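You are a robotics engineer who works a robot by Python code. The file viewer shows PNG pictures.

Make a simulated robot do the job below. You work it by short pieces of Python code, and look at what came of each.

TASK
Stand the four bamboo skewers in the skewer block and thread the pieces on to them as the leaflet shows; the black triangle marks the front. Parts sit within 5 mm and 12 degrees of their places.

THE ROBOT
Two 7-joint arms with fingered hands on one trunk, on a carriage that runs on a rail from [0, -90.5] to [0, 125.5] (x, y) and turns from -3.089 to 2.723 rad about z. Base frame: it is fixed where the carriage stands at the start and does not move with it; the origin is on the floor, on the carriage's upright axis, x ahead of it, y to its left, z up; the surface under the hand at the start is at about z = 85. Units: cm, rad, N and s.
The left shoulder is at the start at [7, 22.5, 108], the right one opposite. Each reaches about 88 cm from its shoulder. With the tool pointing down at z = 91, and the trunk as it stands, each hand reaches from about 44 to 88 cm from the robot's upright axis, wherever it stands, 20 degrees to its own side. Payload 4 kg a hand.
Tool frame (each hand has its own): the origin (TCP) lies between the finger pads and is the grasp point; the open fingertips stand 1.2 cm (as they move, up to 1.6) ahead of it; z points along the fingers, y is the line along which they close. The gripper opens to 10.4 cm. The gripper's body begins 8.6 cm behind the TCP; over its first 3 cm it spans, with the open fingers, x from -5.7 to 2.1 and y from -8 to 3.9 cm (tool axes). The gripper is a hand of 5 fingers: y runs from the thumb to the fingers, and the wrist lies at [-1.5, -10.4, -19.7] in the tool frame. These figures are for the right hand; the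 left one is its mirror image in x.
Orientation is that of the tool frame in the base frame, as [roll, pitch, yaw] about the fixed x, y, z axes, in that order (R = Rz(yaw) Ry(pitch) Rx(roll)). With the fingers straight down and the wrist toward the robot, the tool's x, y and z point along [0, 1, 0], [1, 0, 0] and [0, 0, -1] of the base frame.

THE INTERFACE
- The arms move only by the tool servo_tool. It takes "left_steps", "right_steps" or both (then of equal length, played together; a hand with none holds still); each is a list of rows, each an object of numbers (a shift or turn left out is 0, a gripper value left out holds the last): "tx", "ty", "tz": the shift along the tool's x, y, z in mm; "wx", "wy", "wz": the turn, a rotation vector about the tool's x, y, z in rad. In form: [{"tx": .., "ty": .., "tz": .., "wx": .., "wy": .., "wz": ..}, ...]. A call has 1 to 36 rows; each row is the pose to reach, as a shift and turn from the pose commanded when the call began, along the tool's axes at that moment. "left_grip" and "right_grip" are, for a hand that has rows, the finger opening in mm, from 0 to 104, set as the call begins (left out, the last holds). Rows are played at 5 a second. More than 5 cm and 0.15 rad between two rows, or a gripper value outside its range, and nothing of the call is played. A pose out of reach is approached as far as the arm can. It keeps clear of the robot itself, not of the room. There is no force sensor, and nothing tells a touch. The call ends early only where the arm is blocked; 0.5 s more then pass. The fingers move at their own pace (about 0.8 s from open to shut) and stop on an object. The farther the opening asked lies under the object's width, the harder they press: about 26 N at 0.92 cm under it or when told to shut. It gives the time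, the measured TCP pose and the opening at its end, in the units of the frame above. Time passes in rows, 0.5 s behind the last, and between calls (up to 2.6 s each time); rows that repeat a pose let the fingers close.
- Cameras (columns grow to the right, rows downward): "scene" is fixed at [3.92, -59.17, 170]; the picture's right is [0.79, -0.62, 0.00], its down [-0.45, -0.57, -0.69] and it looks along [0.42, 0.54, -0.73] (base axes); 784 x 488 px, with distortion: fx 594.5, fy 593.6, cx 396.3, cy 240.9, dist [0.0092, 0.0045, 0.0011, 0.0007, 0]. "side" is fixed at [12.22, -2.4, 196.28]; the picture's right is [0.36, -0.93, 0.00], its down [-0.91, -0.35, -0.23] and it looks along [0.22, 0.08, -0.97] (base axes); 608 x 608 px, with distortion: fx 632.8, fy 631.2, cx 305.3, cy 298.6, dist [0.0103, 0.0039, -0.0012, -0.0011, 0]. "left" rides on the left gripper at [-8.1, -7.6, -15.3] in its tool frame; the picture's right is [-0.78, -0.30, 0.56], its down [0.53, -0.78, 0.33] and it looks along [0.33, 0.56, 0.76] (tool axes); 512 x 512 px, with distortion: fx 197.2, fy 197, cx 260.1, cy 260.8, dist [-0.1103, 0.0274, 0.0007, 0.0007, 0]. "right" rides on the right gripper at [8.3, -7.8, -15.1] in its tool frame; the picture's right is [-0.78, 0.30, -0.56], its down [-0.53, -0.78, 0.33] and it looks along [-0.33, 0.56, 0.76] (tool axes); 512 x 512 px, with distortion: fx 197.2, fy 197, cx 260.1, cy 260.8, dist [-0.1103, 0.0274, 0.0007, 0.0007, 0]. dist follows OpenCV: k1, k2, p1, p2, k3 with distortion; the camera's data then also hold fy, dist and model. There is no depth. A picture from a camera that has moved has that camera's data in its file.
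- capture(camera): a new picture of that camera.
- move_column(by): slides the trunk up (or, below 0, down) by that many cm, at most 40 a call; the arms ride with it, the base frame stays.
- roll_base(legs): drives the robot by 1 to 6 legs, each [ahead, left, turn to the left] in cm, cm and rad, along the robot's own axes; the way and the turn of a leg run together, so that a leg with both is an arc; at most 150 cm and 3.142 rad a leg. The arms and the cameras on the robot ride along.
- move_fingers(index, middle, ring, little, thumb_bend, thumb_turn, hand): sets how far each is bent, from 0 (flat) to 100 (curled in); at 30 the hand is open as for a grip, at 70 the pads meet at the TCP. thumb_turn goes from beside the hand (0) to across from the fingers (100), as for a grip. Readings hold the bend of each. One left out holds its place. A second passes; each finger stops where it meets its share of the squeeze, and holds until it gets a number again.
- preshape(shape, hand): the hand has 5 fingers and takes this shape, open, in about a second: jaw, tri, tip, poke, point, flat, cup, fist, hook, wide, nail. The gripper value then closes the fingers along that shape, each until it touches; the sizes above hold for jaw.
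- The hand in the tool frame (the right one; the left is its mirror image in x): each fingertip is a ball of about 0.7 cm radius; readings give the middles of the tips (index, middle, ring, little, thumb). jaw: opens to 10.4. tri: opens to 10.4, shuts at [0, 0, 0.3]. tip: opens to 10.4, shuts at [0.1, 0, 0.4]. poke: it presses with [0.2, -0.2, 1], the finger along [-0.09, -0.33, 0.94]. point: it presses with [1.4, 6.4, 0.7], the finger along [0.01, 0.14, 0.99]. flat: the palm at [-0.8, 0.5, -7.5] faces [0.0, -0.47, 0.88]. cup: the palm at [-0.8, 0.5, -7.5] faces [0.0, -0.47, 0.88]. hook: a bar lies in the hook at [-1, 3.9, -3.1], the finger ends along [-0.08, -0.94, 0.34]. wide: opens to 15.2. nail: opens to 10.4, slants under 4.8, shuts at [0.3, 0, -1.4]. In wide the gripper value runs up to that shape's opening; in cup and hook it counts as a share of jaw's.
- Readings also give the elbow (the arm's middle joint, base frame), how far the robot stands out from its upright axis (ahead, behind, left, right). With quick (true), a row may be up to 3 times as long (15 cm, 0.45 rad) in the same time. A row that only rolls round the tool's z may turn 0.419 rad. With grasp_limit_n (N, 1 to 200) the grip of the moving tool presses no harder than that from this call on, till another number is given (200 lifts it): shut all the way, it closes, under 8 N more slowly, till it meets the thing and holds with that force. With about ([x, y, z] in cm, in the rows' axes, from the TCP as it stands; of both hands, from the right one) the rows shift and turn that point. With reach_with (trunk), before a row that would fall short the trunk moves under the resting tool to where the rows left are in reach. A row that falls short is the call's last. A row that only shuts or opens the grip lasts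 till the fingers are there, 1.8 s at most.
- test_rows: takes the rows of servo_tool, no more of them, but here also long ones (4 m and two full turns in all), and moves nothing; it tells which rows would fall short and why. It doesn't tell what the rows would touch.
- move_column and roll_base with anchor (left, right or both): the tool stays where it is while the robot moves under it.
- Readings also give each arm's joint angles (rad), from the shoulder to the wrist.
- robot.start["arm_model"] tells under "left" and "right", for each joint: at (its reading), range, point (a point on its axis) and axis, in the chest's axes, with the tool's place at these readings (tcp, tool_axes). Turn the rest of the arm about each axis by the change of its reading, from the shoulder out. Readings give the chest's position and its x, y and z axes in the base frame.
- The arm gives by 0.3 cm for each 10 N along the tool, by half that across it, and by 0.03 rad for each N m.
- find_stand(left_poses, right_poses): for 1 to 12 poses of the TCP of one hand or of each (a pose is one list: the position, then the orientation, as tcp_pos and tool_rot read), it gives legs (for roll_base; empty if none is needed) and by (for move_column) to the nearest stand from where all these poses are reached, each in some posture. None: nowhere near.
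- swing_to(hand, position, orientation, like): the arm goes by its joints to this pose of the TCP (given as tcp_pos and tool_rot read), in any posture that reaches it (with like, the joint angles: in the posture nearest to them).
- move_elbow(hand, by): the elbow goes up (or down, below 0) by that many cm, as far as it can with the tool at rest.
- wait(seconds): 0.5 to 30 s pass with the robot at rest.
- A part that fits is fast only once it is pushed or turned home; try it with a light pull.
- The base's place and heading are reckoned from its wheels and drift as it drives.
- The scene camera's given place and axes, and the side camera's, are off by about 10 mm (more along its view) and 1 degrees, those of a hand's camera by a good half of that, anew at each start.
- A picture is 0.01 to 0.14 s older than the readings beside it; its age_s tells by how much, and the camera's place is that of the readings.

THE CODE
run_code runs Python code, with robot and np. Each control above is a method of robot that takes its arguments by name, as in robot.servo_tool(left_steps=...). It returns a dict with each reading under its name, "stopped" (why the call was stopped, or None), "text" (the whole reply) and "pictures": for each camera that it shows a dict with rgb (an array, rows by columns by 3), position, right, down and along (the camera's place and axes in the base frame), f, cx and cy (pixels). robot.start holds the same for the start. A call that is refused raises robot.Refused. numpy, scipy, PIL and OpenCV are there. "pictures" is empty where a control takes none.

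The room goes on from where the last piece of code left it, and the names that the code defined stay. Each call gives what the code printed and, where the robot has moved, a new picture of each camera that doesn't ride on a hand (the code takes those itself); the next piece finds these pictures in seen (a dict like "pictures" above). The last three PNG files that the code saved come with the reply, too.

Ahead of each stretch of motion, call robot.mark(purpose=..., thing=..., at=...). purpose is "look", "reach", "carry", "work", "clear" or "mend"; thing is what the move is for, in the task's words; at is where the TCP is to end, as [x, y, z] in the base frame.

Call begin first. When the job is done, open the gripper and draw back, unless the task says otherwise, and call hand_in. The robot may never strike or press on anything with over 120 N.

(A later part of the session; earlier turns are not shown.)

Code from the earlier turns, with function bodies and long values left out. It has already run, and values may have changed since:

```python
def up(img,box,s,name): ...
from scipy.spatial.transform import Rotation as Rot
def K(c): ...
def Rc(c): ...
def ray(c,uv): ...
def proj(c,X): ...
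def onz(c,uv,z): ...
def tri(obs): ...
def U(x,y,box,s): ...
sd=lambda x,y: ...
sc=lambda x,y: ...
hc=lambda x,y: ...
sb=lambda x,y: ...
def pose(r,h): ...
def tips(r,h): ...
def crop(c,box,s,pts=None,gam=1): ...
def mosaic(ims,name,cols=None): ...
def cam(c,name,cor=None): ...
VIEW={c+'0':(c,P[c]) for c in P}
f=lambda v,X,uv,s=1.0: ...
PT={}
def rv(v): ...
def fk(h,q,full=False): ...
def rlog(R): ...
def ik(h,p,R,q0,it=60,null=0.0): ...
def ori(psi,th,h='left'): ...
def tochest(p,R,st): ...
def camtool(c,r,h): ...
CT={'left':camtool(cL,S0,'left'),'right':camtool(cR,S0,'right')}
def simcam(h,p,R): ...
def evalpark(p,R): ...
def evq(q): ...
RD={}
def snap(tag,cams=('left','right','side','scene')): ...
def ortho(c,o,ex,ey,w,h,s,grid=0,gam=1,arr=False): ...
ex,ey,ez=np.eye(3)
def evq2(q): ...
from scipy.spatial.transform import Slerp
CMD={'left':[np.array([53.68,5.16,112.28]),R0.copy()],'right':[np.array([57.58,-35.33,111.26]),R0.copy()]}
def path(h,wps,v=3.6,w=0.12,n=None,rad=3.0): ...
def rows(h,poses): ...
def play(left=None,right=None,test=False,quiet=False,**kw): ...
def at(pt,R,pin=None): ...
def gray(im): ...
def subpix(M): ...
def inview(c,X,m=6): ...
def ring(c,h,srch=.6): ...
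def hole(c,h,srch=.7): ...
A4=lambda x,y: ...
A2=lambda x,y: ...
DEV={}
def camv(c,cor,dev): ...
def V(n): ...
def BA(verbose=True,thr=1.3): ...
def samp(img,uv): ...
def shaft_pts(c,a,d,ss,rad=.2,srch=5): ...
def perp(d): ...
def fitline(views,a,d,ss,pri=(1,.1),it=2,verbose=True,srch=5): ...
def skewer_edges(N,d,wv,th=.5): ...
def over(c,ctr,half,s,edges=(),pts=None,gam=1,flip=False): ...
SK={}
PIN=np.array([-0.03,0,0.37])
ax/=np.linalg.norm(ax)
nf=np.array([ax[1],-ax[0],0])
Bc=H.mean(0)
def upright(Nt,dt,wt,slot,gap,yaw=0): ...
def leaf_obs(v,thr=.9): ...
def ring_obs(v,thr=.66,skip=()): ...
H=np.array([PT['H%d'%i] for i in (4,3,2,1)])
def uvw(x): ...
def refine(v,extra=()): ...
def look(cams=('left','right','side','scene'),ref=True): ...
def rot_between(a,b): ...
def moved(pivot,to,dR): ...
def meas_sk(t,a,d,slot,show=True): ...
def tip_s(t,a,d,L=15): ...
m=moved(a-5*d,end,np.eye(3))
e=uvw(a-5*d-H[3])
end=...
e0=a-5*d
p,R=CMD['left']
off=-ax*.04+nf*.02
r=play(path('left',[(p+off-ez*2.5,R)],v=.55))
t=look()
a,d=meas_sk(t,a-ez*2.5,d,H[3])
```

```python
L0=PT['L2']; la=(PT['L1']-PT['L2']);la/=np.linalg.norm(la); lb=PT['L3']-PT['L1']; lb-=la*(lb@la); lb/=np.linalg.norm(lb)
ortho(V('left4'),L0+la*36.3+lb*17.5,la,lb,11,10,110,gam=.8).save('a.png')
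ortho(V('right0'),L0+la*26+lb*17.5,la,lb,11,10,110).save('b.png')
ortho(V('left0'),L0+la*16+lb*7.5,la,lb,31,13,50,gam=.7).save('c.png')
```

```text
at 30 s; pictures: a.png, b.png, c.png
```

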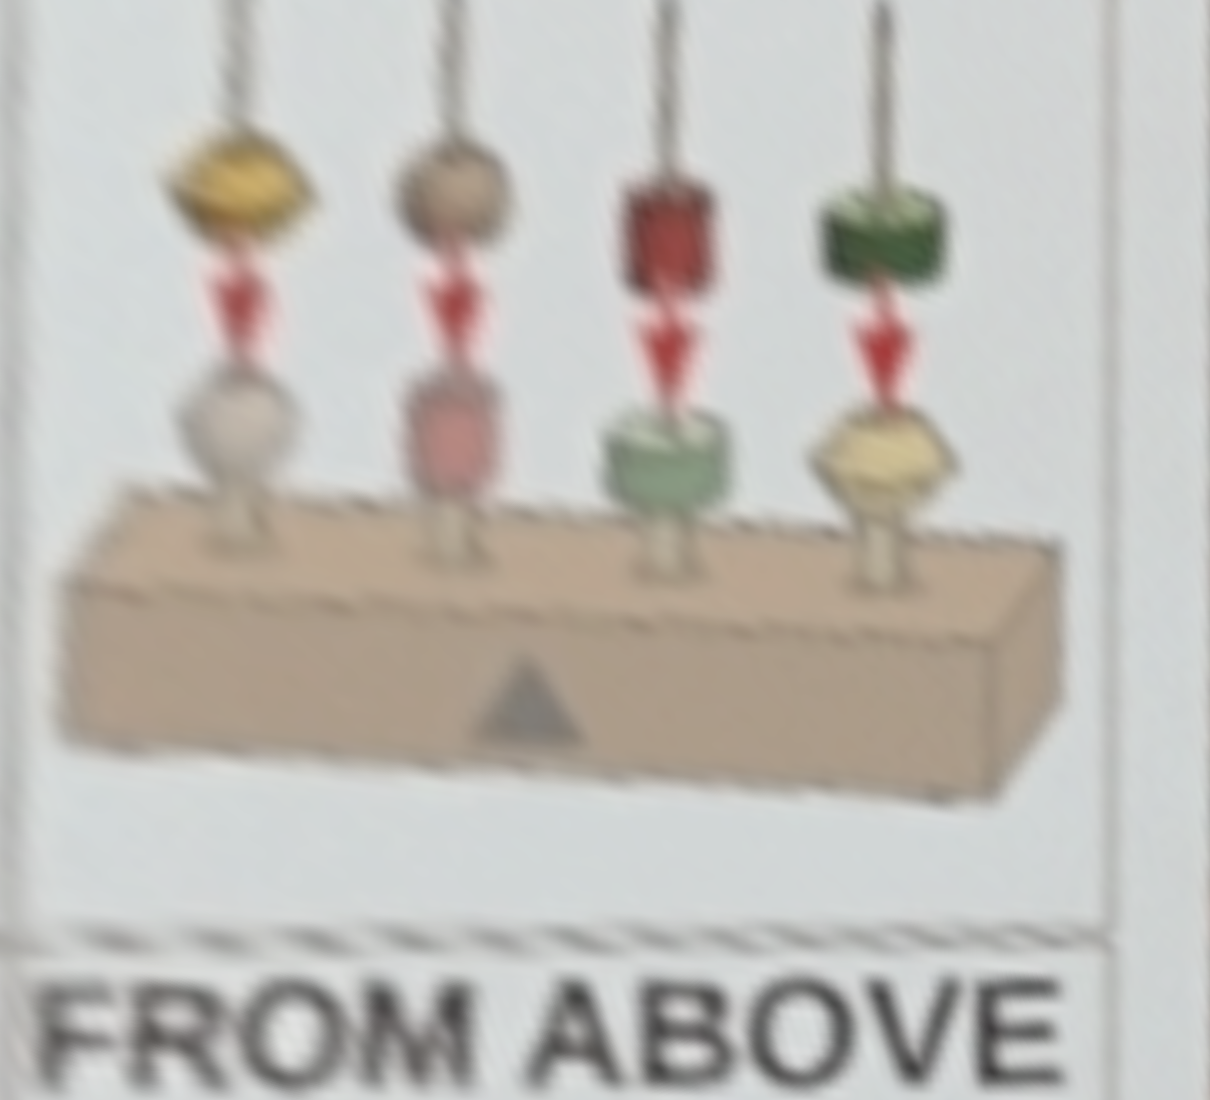

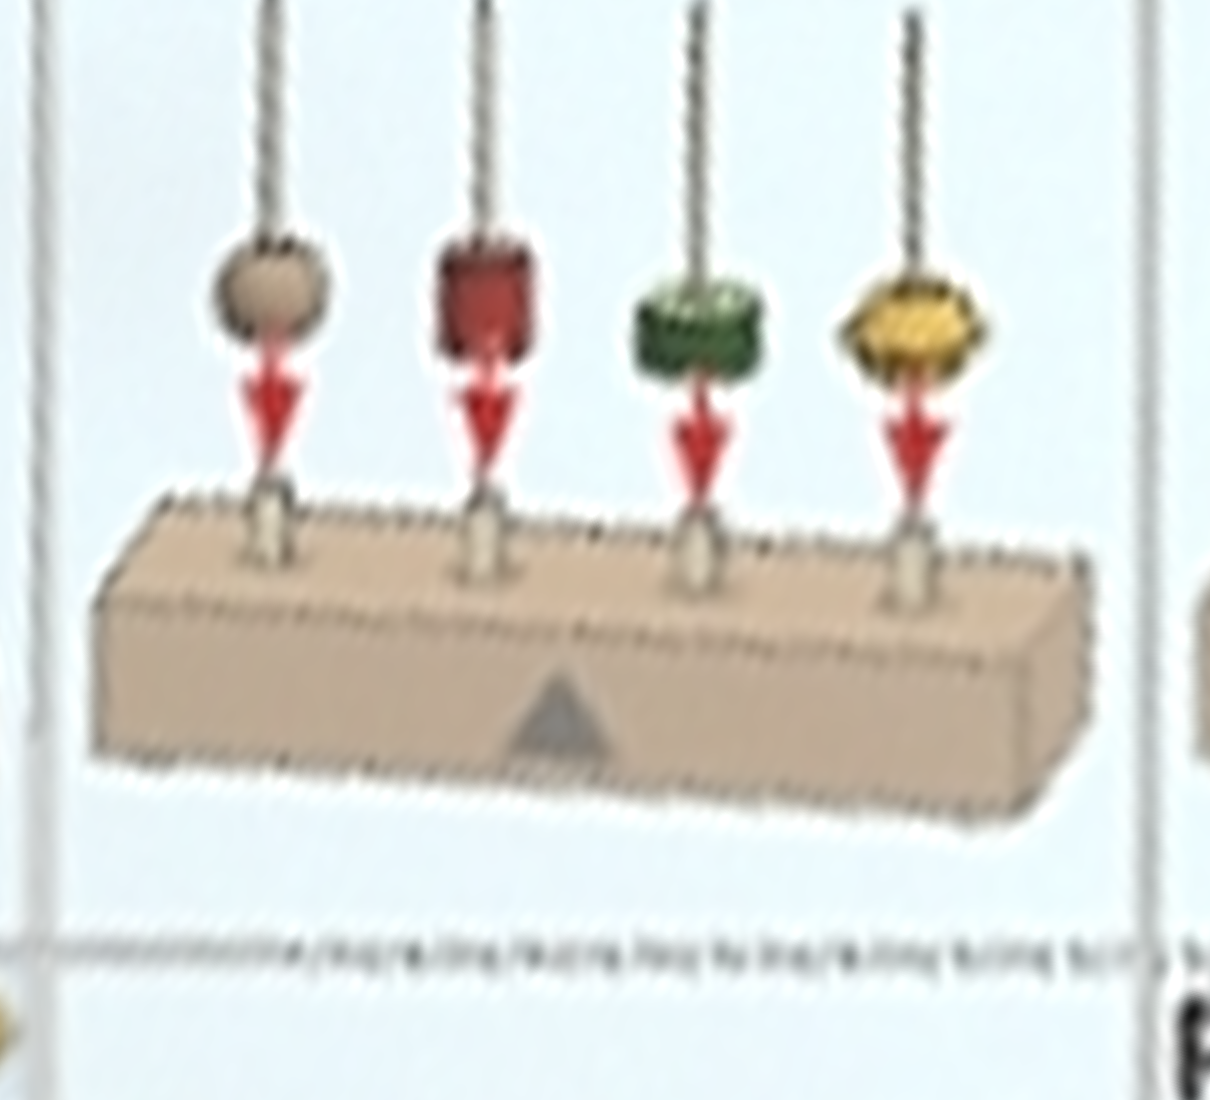

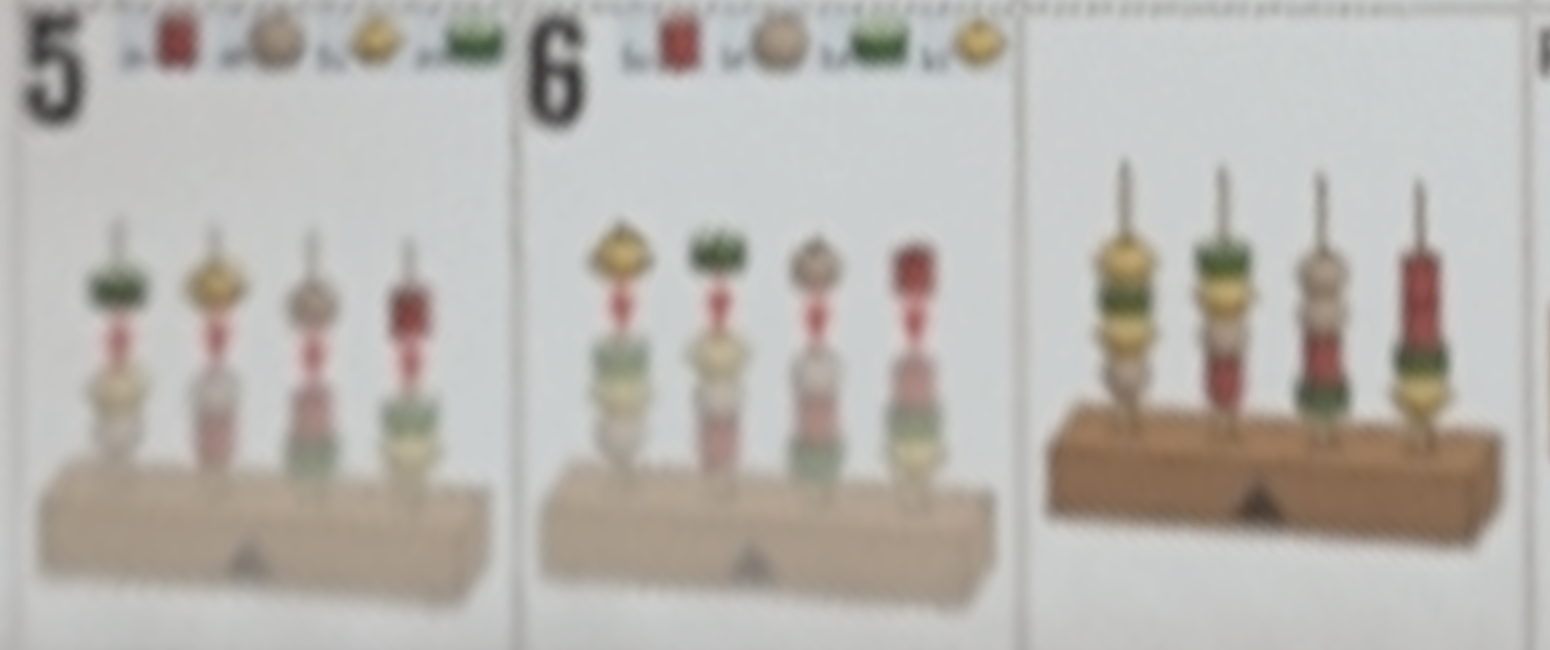

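```python
p,R=CMD['left']
r=play([(p-ez*.2,R),(p-ez*.38,R)]); print(r['left_fingertips'][0::4])
t=look(); a,d=meas_sk(t,a-ez*.38,d,H[3],False); print('tip',tip_s(t,a,d))
mosaic([over(V('right'+t),H[3]+ez*4,(70,60),6,gam=.7),over(V('scene'+t),H[3]+ez*4-nf*3,(40,40),9)],'a.png')
print(proj(V('right'+t),H[3]+ez*4).round(),proj(V('scene'+t),H[3]+ez*4-nf*3).round())
```

```text
t 30.9 left n 2 at [ 49.8  -24.12  91.05] err [-0.07  0.08  0.22] mrad [-0.  1.  0.] open 0.39 q [ 0.02  0.29 -0.78  1.78 -0.6  -0.89  2.09]
[[-0.14, 0.91, 0.42], [0.08, -1.05, 0.34]]
line [ 50.11 -24.3   91.5 ] [-0.0, -0.0076, 1.0] n [30, 37, 36, 16] mad px 0.06 r [np.float64(0.177), np.float64(0.239), np.float64(0.209), np.float64(0.237)]
end-slot (front,along,up) [-0.04 -0.01 -3.28] lean deg [ 0.33 -0.28]
tip [0.22 0.22]
[[ 86. 307.]] [[470. 301.]]
at 31 s; pictures: scene, side, a.png
```

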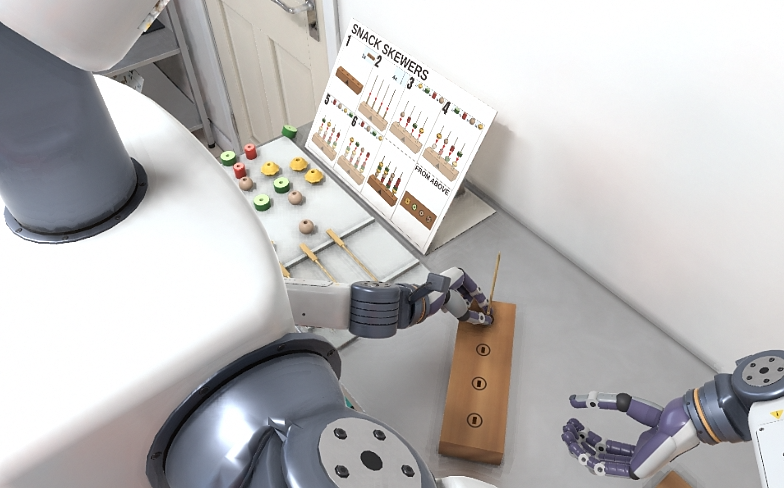

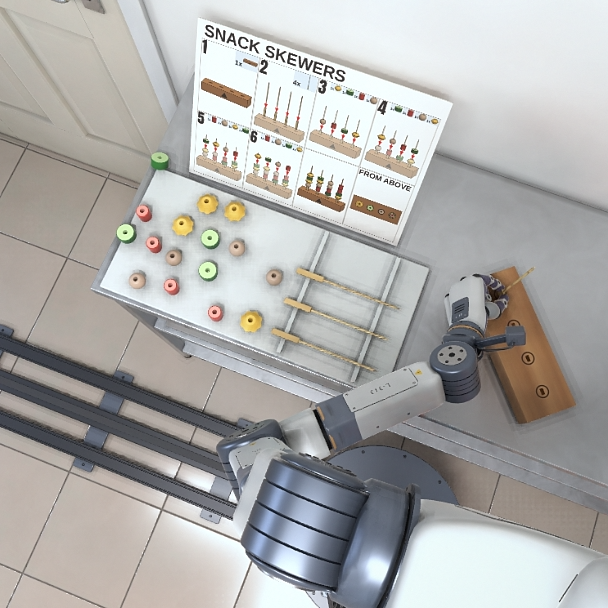

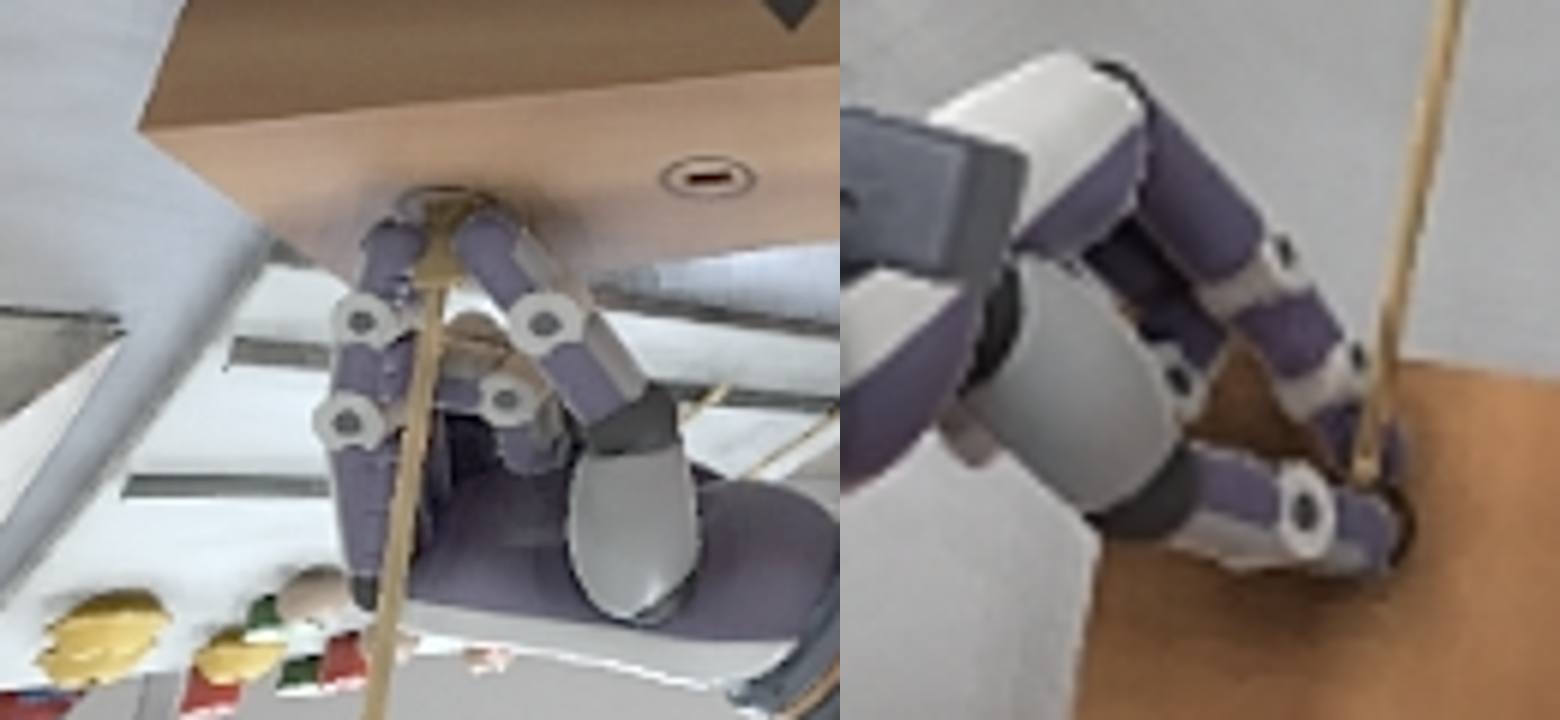

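```python
p,R=pose(r,'left')
for n,a_,b in [('idxDIP',(362,322),(1357,357)),('idxPIP',(348,423),(1283,248)),('thDIP',(541,323),(1305,510)),('midDIP',(506,400),(1180,378)),('thPIP',(630,430),(1150,490)),('idxMCP',(365,592),(1120,80))]:
    X,e=tri([(V('right'+t),U(*a_,(16,247),6)),(V('scene'+t),U(b[0]-840,b[1],(430,261),9))]); print(n,R.T@(X-p),e)
def hand(w):
    """spheres (x,y,z,r) of the left hand in the pinch shape at opening w cm"""
    y=w/2+.8; f=(y-.9)/4.9; L=lambda a,b:np.array(a)*(1-f)+np.array(b)*f
    caps=[([-1.0,2.5,-8],1.3,L([-.5,2.6,-3.2],[-.4,4.9,-3.5]),.95),(L([-.5,2.6,-3.2],[-.4,4.9,-3.5]),.95,L([-.3,1.9,-.8],[-.1,5.8,-1.]),.9),(L([-.3,1.9,-.8],[-.1,5.8,-1.]),.85,[-.05,y,.38],.75),
     ([0,-3.4,-9.5],1.9,L([-.1,-2.9,-4.6],[-.2,-4.6,-5.2]),1.2),(L([-.1,-2.9,-4.6],[-.2,-4.6,-5.2]),1.1,L([0,-1.9,-1.7],[-.1,-5.2,-1.9]),1.05),(L([0,-1.9,-1.7],[-.1,-5.2,-1.9]),1.,[0,-y,.3],.8),
     ([1.2,3,-7.8],1.2,[1.2,3.5,-2.8],.95),([1.2,3.5,-2.8],.95,[.8,.35,-3.4],.9),([3,2.5,-8],1.2,[2.9,2.6,-3.],.95),([2.9,2.6,-3.],.95,[2.6,-.3,-3.9],.9),([4.7,1.8,-8.5],1.2,[4.6,1.9,-4.2],.9),([4.6,1.9,-4.2],.9,[4.2,-.3,-4.7],.9),
     ([-.8,2.6,-8.3],1.6,[0,-4,-12],2.4),([4.3,1.8,-8.8],1.5,[3.3,-4,-12],2.4),([1.5,-5.8,-13.5],4.2,[1.5,-10.4,-19.7],5.5),([-2,-7.3,-15.5],1.,[-8.5,-8,-16],1.),([-8.5,-7.7,-15.6],2.3,[-9,-8.6,-17],2.5)]
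    return np.vstack([np.linspace([*a,ra],[*b,rb],6) for a,ra,b,rb in caps])
STAND={}; LOOSE={k:PT[k].copy() for k in PT if k[0] in 'GRYB'}; STACK={i:[] for i in range(4)}
DIM={'G':(1.7,2.0),'R':(1.2,3.0),'Y':(2.0,2.8),'B':(1.5,2.75)}
ZM=85.85
def dcyl(S,c,rad,z0,z1):
    dr=np.hypot(S[:,0]-c[0],S[:,1]-c[1])-rad; dz=np.maximum(z0-S[:,2],S[:,2]-z1)
    return (np.where((dr>0)&(dz>0),np.hypot(dr,dz),np.maximum(dr,dz))-S[:,3]).min()
def clear(p,R,w,skip=(),extra=None):
    Hs=hand(w); Hs=Hs if extra is None else np.vstack([Hs,extra]); S=Hs.copy(); S[:,:3]=p+Hs[:,:3]@R.T; o={}
    ont=S[:,0]>23; o['table']=(S[ont,2]-S[ont,3]-ZM).min() if ont.any() else 9
    q=np.abs(np.stack([(S[:,:3]-Bc)@ax,(S[:,:3]-Bc)@nf,S[:,2]-87.53],1))-[13,4.5,2.25]; o['block']=(np.linalg.norm(np.maximum(q,0),axis=1)+np.minimum(q.max(1),0)-S[:,3]).min()
    q=S[:,:3]-L0; q=np.abs(np.stack([q@la-21,q@lb-15,q@np.cross(la,lb)],1))-[21,15,.2]; o['leaflet']=(np.linalg.norm(np.maximum(q,0),axis=1)-S[:,3]).min()
    for i,(a,d) in STAND.items():
        o['S%d'%i]=dcyl(S,a+d*7,.3,89,106.8); z=91.8
        for k in STACK[i]: o['S%d'%i]=min(o['S%d'%i],dcyl(S,a,DIM[k[0]][0],z,z+DIM[k[0]][1])); z+=DIM[k[0]][1]
    for k,c in LOOSE.items(): o[k]=dcyl(S,c,DIM[k[0]][0],ZM,ZM+DIM[k[0]][1])
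    return {k:v for k,v in o.items() if k not in skip}
def check(poses,w,skip=(),extra=None,n=4):
    o={}; prev=CMD['left']
    for j,(p,R) in enumerate(poses):
        for pp,RR in ([((p+prev[0])/2,rv(rlog(R@prev[1].T)/2)@prev[1])] if j else [])+[(p,R)]:
            for k,v in clear(pp,RR,w,skip,extra).items():
                if v<o.get(k,(99,))[0]: o[k]=(round(float(v),2),j)
        prev=(p,R)
    return sorted(o.items(),key=lambda t:t[1])[:n]
STAND[3]=(a+d*.22,d)
def to_skewer(i,slot):
    p,R=CMD['left']; Rp=ori(-90.75,-42); g=SK[i][0]*[1,1,0]+[0,.75,87.22]
    mid=Slerp([0,1],Rot.from_matrix([R,Rp]))(.9).as_matrix()
    return [(p+ez*.15,R)]+path('left',[(p-nf*3.5+ez*2.2,R,2.),(at(g+[0,-.5,4.5],mid),mid),(at(g+ez*1.2,Rp),Rp,1.5)]),g,Rp
pl,g,Rp=to_skewer(2,3); print(len(pl),check(pl,2.6),check(pl[3:],2.6))
```

```text
idxDIP [-0.95  1.9  -0.88] [0.2, 0.1]
idxPIP [-1.25  2.71 -3.28] [0.2, 0.1]
thDIP [-0.88 -1.83 -1.58] [0.2, 0.1]
midDIP [ 0.14 -0.08 -4.01] [0.2, 0.1]
thPIP [-0.61 -3.17 -4.93] [1.2, 1.0]
idxMCP [-1.45  3.48 -7.8 ] [0.0, 0.0]
20 [('block', (0.11, 0)), ('S3', (0.97, 0)), ('table', (1.8, 19)), ('B4', (5.52, 19))] [('table', (1.8, 16)), ('block', (2.01, 0)), ('S3', (3.17, 0)), ('B4', (5.52, 16))]
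at 31 s; pictures: none, as the robot has not moved
```

```python
robot.mark(purpose='clear',thing='bamboo skewer',at=list(pl[3][0].round(1)))
robot.mark(purpose='reach',thing='second bamboo skewer',at=list(at(g,Rp).round(1)))
r=play(pl,left_grip=26); print(r['left_fingertips'][0::4])
t=look()
def handeye():
    v=[camtool(cam(VIEW['left'+k][1],'left'),RD[k],'left') for k in RD if 'left'+k in VIEW]
    ps=np.array([x[0] for x in v]); print('hand-eye',ps.mean(0),ps.std(0),len(ps))
    CT['left']=(ps.mean(0),Rot.from_matrix([x[1] for x in v]).mean().as_matrix())
handeye()
def toolpose(t):
    c=V('left'+t); R=Rc(c).T@CT['left'][1]; return c['position']-R@CT['left'][0],R
p,R=toolpose(t); print('tool by camera - cmd',p-CMD['left'][0],DEV['left'+t])
a,d,_=fitline([V(c+t) for c in['left','right','scene','side']],*SK[2],np.arange(1,13.6,.4))
a1,d1,_=fitline([V('left'+t)],*SK[2],np.arange(1,13.6,.4),pri=(.1,.002))
print('pinch',p+R@PIN)
a3,d3,_=fitline([V(c+t) for c in['right','scene','side']],*STAND[3],np.arange(1,13.6,.4)); print('standing tip',tip_s(t,a3,d3),uvw(a3-H[3]),np.degrees(uvw(d3)))
mosaic([over(V('left'+t),g,45,8,skewer_edges(a1,d1,np.cross(ez,d1)),None,.7),over(V('right'+t),H[3]+ez*9,(70,90),4,flip=True)],'a.png')
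```

```text
t 35.2 left n 20 at [42.07  6.27 88.71] err [-0.1  -0.1  -0.01] mrad [-3.  3. -4.] open 2.74 q [ 0.26  0.83 -1.08  1.94 -0.3  -1.54  0.87]
[[0.04, 2.1, 0.45], [-0.01, -2.05, 0.27]]
hand-eye [ -8.37  -7.08 -15.05] [0.08 0.1  0.08] 19
tool by camera - cmd [-0.17 -0.04  0.08] [-0.04 -0.1   0.05 -0.    0.   -0.  ]
line [42.18  5.85 87.19] [-0.0055, -0.9999, -0.0106] n [32, 16, 28, 15] mad px 0.07 r [np.float64(0.179), np.float64(0.29), np.float64(0.258), np.float64(0.326)]
line [42.11  5.85 87.27] [-0.0121, -0.9999, -0.0044] n [32] mad px 0.06 r [np.float64(0.177)]
pinch [42.01  6.56 88.5 ]
line [ 50.11 -24.19  91.72] [-0.0173, 0.021, 0.9996] n [32, 26, 9] mad px 0.04 r [np.float64(0.178), np.float64(0.211), np.float64(0.237)]
standing tip [-0. nan] [-0.09  0.04  1.94] [-1.56  0.01 57.27]
at 35 s; pictures: scene, side, a.png
```

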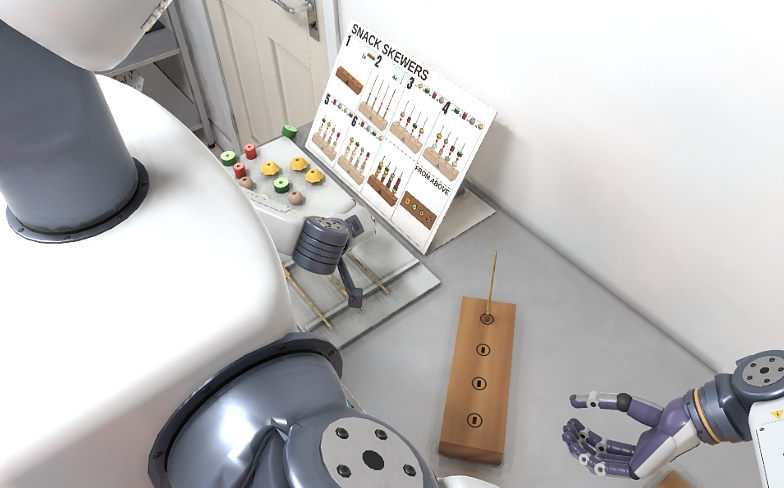

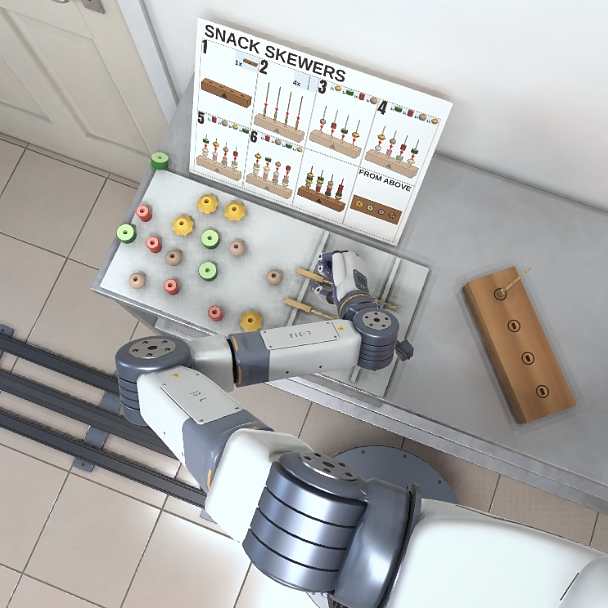

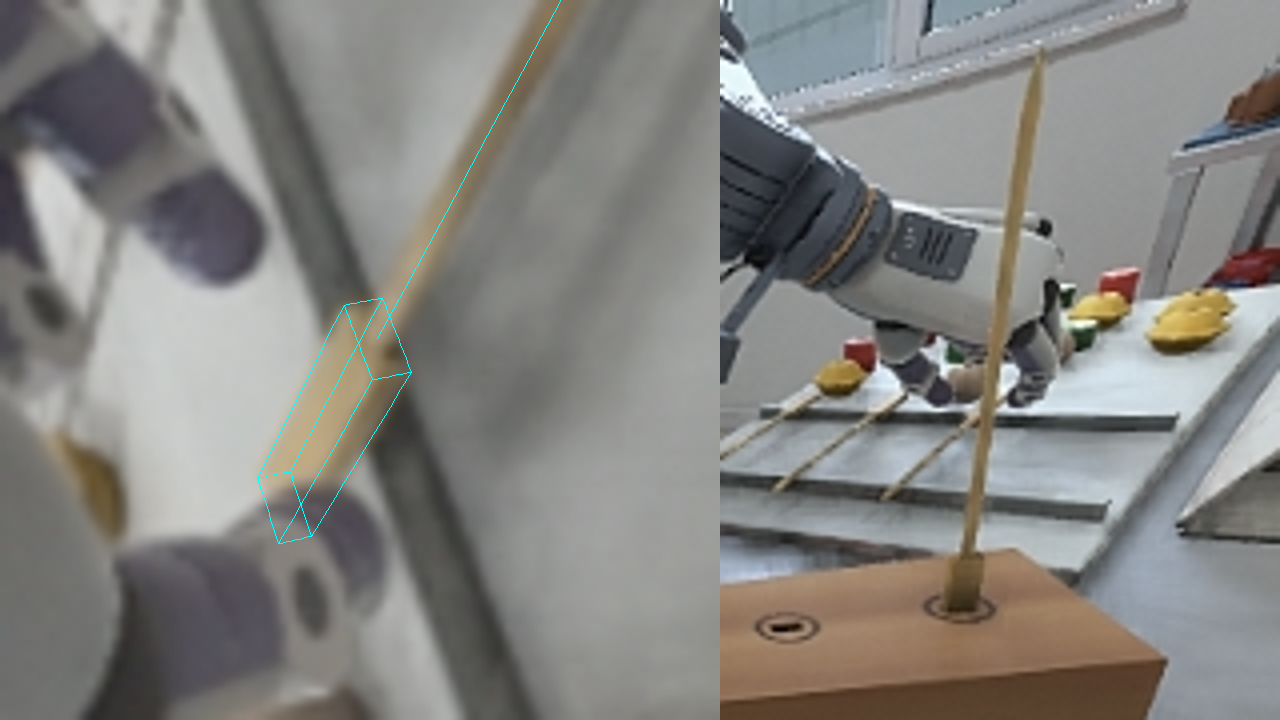

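```python
def grip_skewer(t,i):
    p,R=toolpose(t)
    a,d,_=fitline([V(c+t) for c in['left','right','scene','side']],*SK[i],np.arange(1,13.6,.4),pri=(.1,.005))
    g=a-d*.75; dl=g-(p+R@PIN); print('delta',dl); assert np.linalg.norm(dl[:2])<.5 and -1.7<dl[2]<-.8
    p,R=CMD['left']
    r=play([(p+dl*[.7,.7,.55],R),(p+dl,R)],left_grip=21)
    r=play([(p+dl,R)],left_grip=0,grasp_limit_n=15); print(r['left_fingertips'][0::4])
    t=look(); a,d,_=fitline([V(c+t) for c in['left','right','scene']],a,d,np.arange(1,13.6,.4))
    p,R=toolpose(t); Nt=R.T@(a-p); dt=R.T@d; print('in hand',Nt,dt)
    E=skewer_edges(a,d,np.cross(ez,d))
    mosaic([over(V('left'+t),g,26,10,gam=.7),over(V('right'+t),g,20,13,flip=True),over(V('side'+t),g-2*d,20,13)],'a.png')
    return t,Nt,dt
STAND[3]=(a3,d3)
t,Nt,dt=grip_skewer(t,2)
```

```text
line [42.2   5.85 87.17] [-0.0079, -0.9999, -0.0081] n [32, 16, 28, 15] mad px 0.06 r [np.float64(0.179), np.float64(0.291), np.float64(0.258), np.float64(0.326)]
delta [ 0.2   0.04 -1.32]
t 36.1 left n 2 at [42.4   6.33 87.49] err [ 0.03 -0.08  0.1 ] mrad [-3.  1. -2.] open 1.81 q [ 0.26  0.82 -1.09  1.89 -0.31 -1.51  0.89]
t 37.5 left n 1 at [42.4   6.32 87.5 ] err [ 0.03 -0.09  0.11] mrad [-3.  1. -2.] open 0.61 q [ 0.26  0.82 -1.09  1.89 -0.31 -1.51  0.89]
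[[-0.1, 0.89, 0.41], [-0.04, -0.97, 0.24]]
line [42.41  5.85 87.24] [-0.0226, -0.9996, -0.0172] n [32, 27, 24] mad px 0.06 r [np.float64(0.176), np.float64(0.299), np.float64(0.255)]
in hand [-0.54  0.25 -0.19] [-0.76 -0.01 -0.65]
at 37 s; pictures: scene, side, a.png
```

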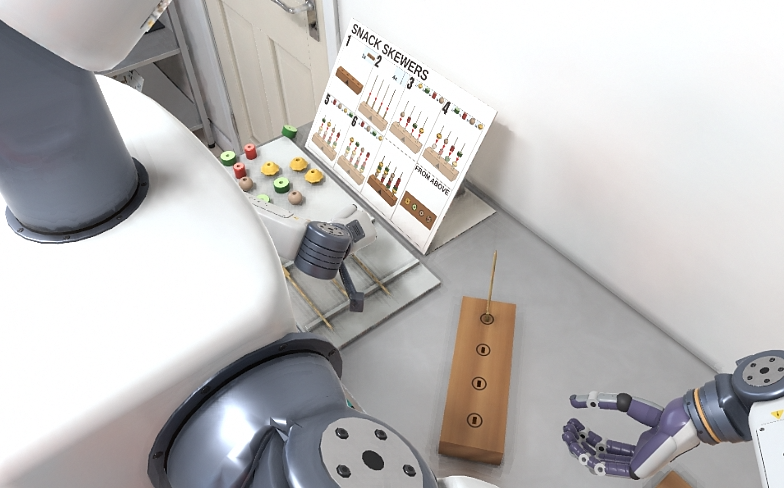

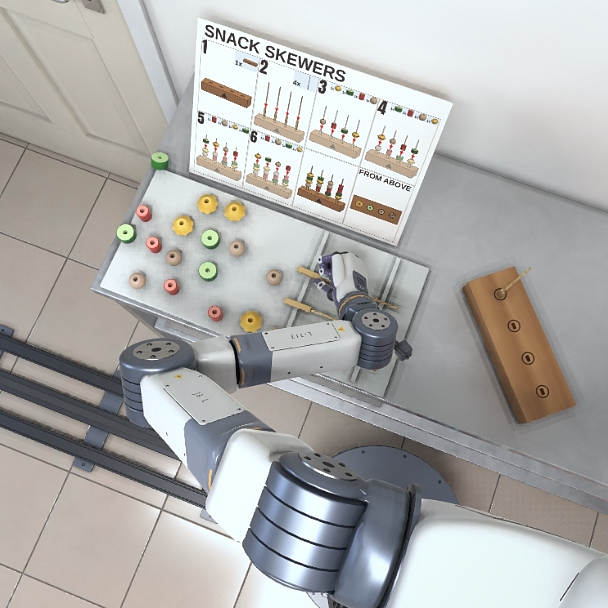

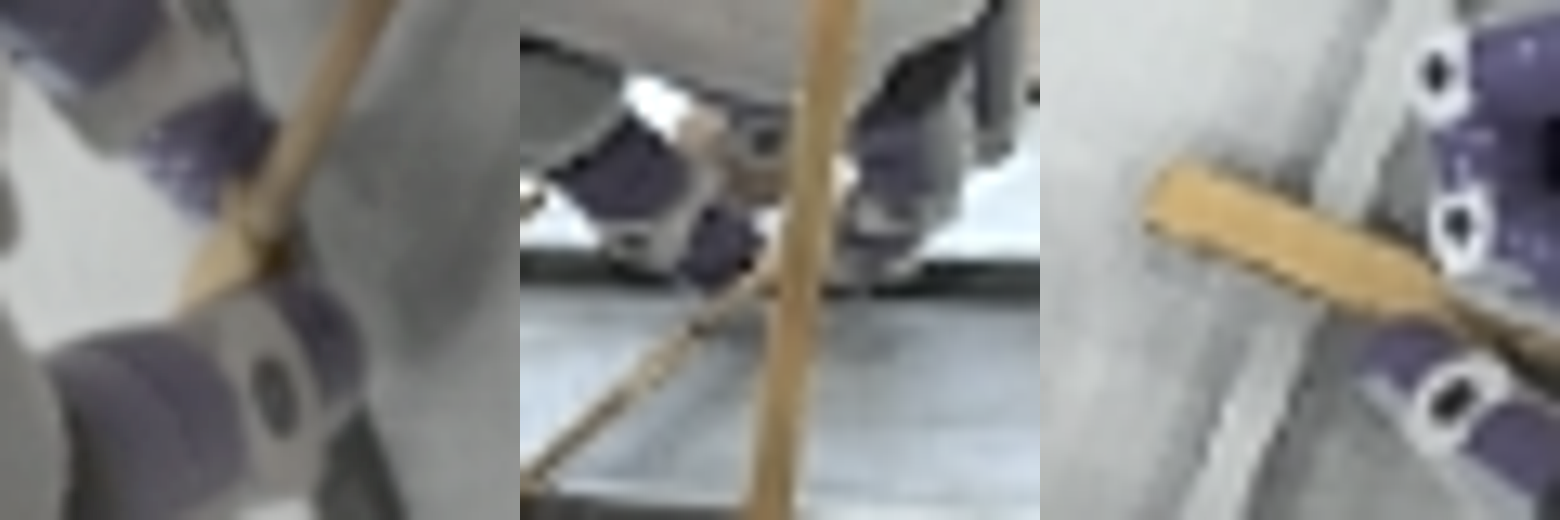

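```python
def in_hand_sk(t,Nt,dt):
    """shaft seen by the left camera, taken to lie in the pinch's middle plane"""
    p,R=toolpose(t); a,d,_=fitline([V('left'+t)],p+R@Nt,R@dt,np.arange(1,13.6,.4),verbose=False)
    cp=CT['left'][0]; out=[]
    for X,y in((R.T@(a-p),0.),(R.T@(a+12*d-p),0.)):
        out.append(cp+(X-cp)*(y-cp[1])/(X[1]-cp[1]))
    dd=out[1]-out[0]; dd/=np.linalg.norm(dd)
    N=out[0]+dd*((Nt-out[0])@dd); return N,dd
def carry_sk(Nt,dt,k,gap=.6):
    pt,Rt=upright(Nt,dt,ey.copy(),H[k],gap); p0,R0_=CMD['left']
    sl=Slerp([0,1],Rot.from_matrix([R0_,Rt]))
    pl=path('left',[(p0+[0,-.5,4],R0_,2.2),(pt-nf*4.5+ez*2.4,sl(.92).as_matrix()),(pt,Rt,1.7)])
    ext=np.array([[*(Nt+dt*s),.3] for s in np.arange(-5,15.1,1)])
    print(len(pl),check(pl,1,extra=ext),check(pl[3:-2],1,extra=ext),play(pl,test=True)[:60]); return pl
Nt,dt=in_hand_sk(t,Nt,dt); print(Nt,dt)
pl=carry_sk(Nt,dt,2)
```

```text
[-0.4   0.   -0.35] [-0.76  0.   -0.65]
20 [('block', (0.29, 19)), ('table', (1.19, 0)), ('S3', (2.4, 19)), ('B4', (2.86, 0))] [('block', (1.26, 14)), ('S3', (3.06, 14)), ('table', (5.01, 0)), ('B4', (6.47, 0))] every row is in reach
left fingertips at the last pose, as n
at 37 s; pictures: scene, side
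```

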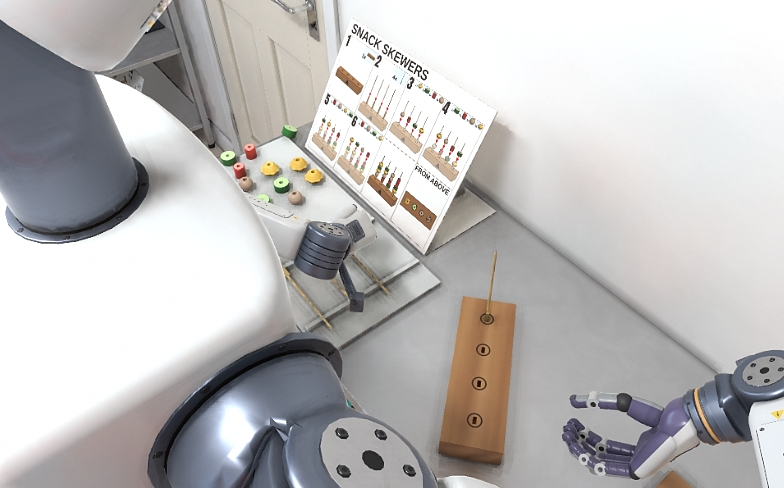

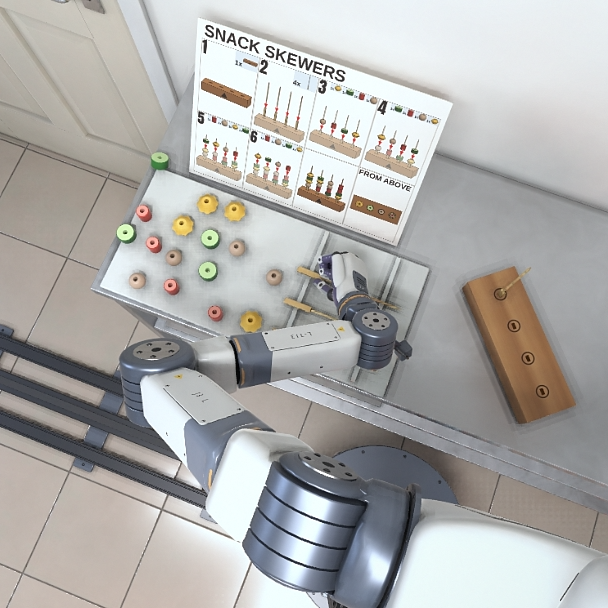

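```python
robot.mark(purpose='carry',thing='second bamboo skewer',at=list(pl[-1][0].round(1)))
r=play(pl); print(r['left_fingertips'][0::4])
def meas_sk(t,a,d,slot,show=True):
    a,d,_=fitline([V(c+t) for c in['left','right','scene','side']],a,d,np.arange(.8,13.6,.3))
    ts=tip_s(t,a,d); a=a+d*np.nanmean(ts)
    print('end-slot (front,along,up)',uvw(a-5*d-slot),'lean deg',np.degrees(uvw(d)[:2]),'tip',ts)
    if show:
        E=skewer_edges(a,d,ax,.4)
        mosaic([over(V('right'+t),a-3*d,(18,30),11,E,flip=True),over(V('right'+t),a-3*d,(18,30),11,flip=True),over(V('scene'+t),a-3*d,(12,30),11,E),over(V('scene'+t),a-3*d,(12,30),11)],'a.png')
    return a,d
t=look(); p,R=toolpose(t); a,d=meas_sk(t,p+R@Nt,R@dt,H[2]); print(R.T@(a-p),R.T@d)
```

```text
t 42.0 left n 20 at [ 45.48 -28.2   94.83] err [-0.07 -0.07 -0.01] mrad [-2. -3. -4.] open 0.61 q [-0.01  0.26 -0.89  1.93 -0.66 -1.05  2.1 ]
[[-0.1, 0.89, 0.41], [-0.01, -0.91, 0.2]]
line [ 45.64 -28.28  95.34] [-0.0215, 0.0001, 0.9998] n [33, 29, 3, 31] mad px 0.04 r [np.float64(0.172), np.float64(0.179), np.float64(0.256), np.float64(0.221)]
end-slot (front,along,up) [0.25 0.06 0.39] lean deg [-0.8  -0.94] tip [-0.24 -0.12]
[-0.38  0.17 -0.1 ] [-0.75 -0.02 -0.66]
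at 42 s; pictures: scene, side, a.png
```

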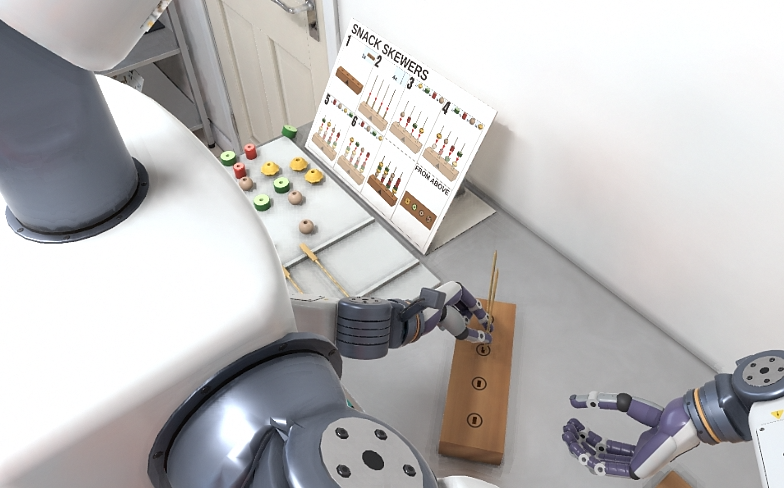

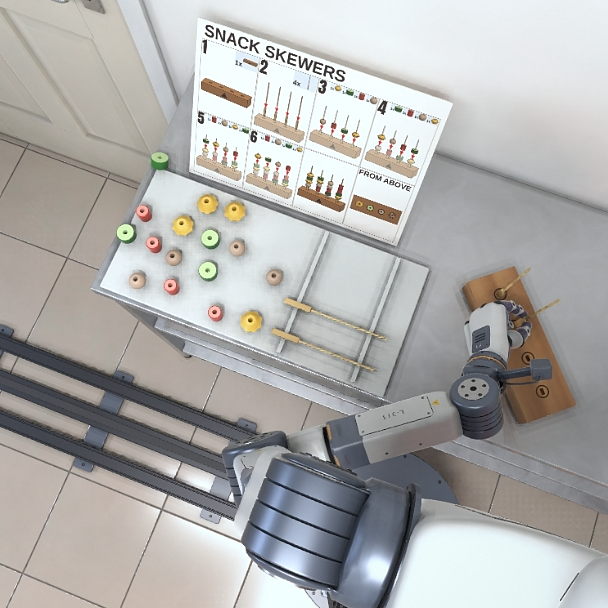

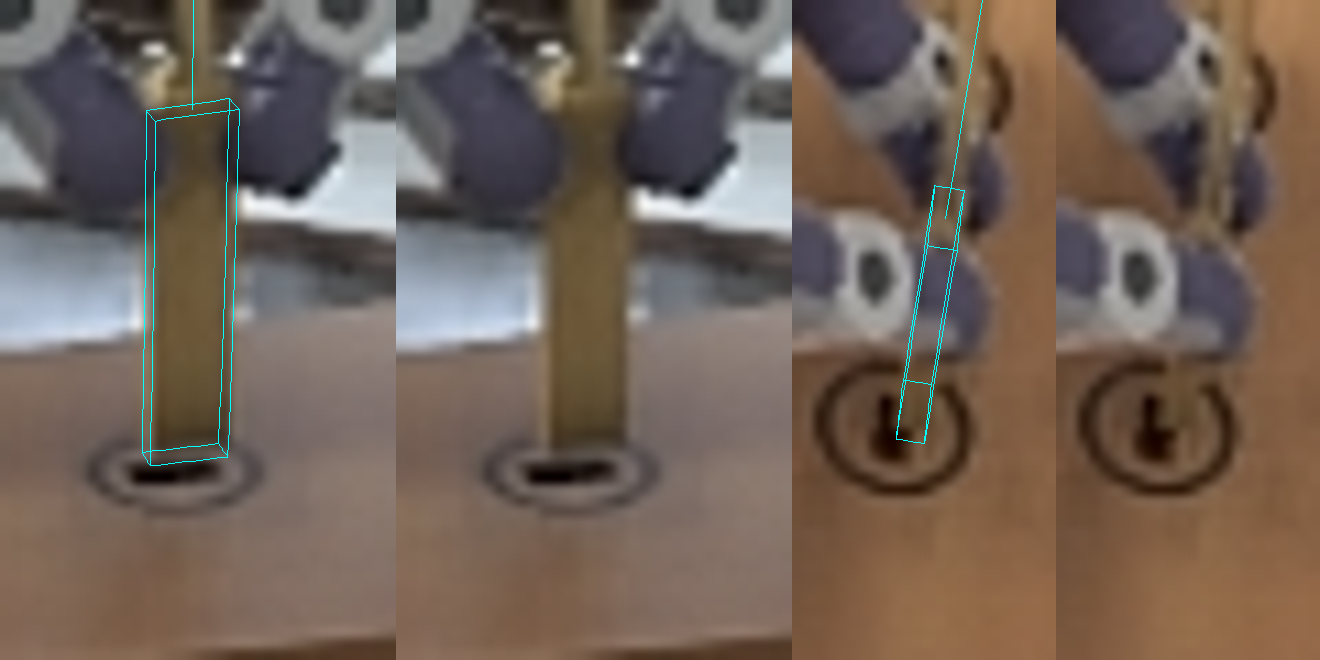

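```python
def centre_sk(a,d,k):
    end=H[k]+ez*.15
    m=moved(a-5*d,end,rot_between(d,ez)); r=play([m,m])
    t=look(); a,d=meas_sk(t,end+5*ez,ez,H[k]); e=uvw(a-5*d-H[k])
    if max(abs(e[:2]))>.12:
        end=H[k]+ez*e[2]; m=moved(a-5*d,end,np.eye(3)); r=play([m])
        t=look(); a,d=meas_sk(t,end+5*d,d,H[k]); e=uvw(a-5*d-H[k])
    if max(abs(e[:2]))>.12: return a,d,False
    robot.mark(purpose='work',thing='bamboo skewer into the skewer block',at=list((CMD['left'][0]-ez*3.3).round(1)))
    e0=a-5*d; r=play([moved(e0,H[k]+ez*z,np.eye(3)) for z in(e[2]-.03,-.08,-.27,-.45)]); print(r['left_fingertips'][0::4])
    t=look(); a,d=meas_sk(t,H[k]-.45*ez+5*d,d,H[k]); return a,d,True
a,d,ok=centre_sk(a,d,2); print(ok)
```

```text
t 42.5 left n 2 at [ 45.54 -27.98  94.7 ] err [0.1 0.  0.1] mrad [ 3. -3. -2.] open 0.61 q [-0.01  0.26 -0.89  1.94 -0.63 -1.07  2.09]
line [ 45.64 -28.11  94.92] [-0.0024, -0.0033, 1.0] n [31, 28, 8, 27] mad px 0.06 r [np.float64(0.174), np.float64(0.179), np.float64(0.204), np.float64(0.221)]
end-slot (front,along,up) [0.04 0.1  0.26] lean deg [ 0.06 -0.23] tip [0.08 0.14]
t 43.5 left n 4 at [ 45.29 -28.11  93.94] err [-0.05 -0.09  0.05] mrad [ 4. -4. -4.] open 0.61 q [-0.01  0.26 -0.89  1.91 -0.65 -1.05  2.1 ]
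[[-0.1, 0.89, 0.41], [-0.01, -0.91, 0.2]]
line [ 45.59 -28.2   94.32] [0.0046, -0.0191, 0.9998] n [31, 31, 21, 26] mad px 0.06 r [np.float64(0.174), np.float64(0.174), np.float64(0.185), np.float64(0.219)]
end-slot (front,along,up) [-0.01  0.03 -0.52] lean deg [ 1.01 -0.5 ] tip [-0.16  0.02]
True
at 44 s; pictures: scene, side, a.png
```

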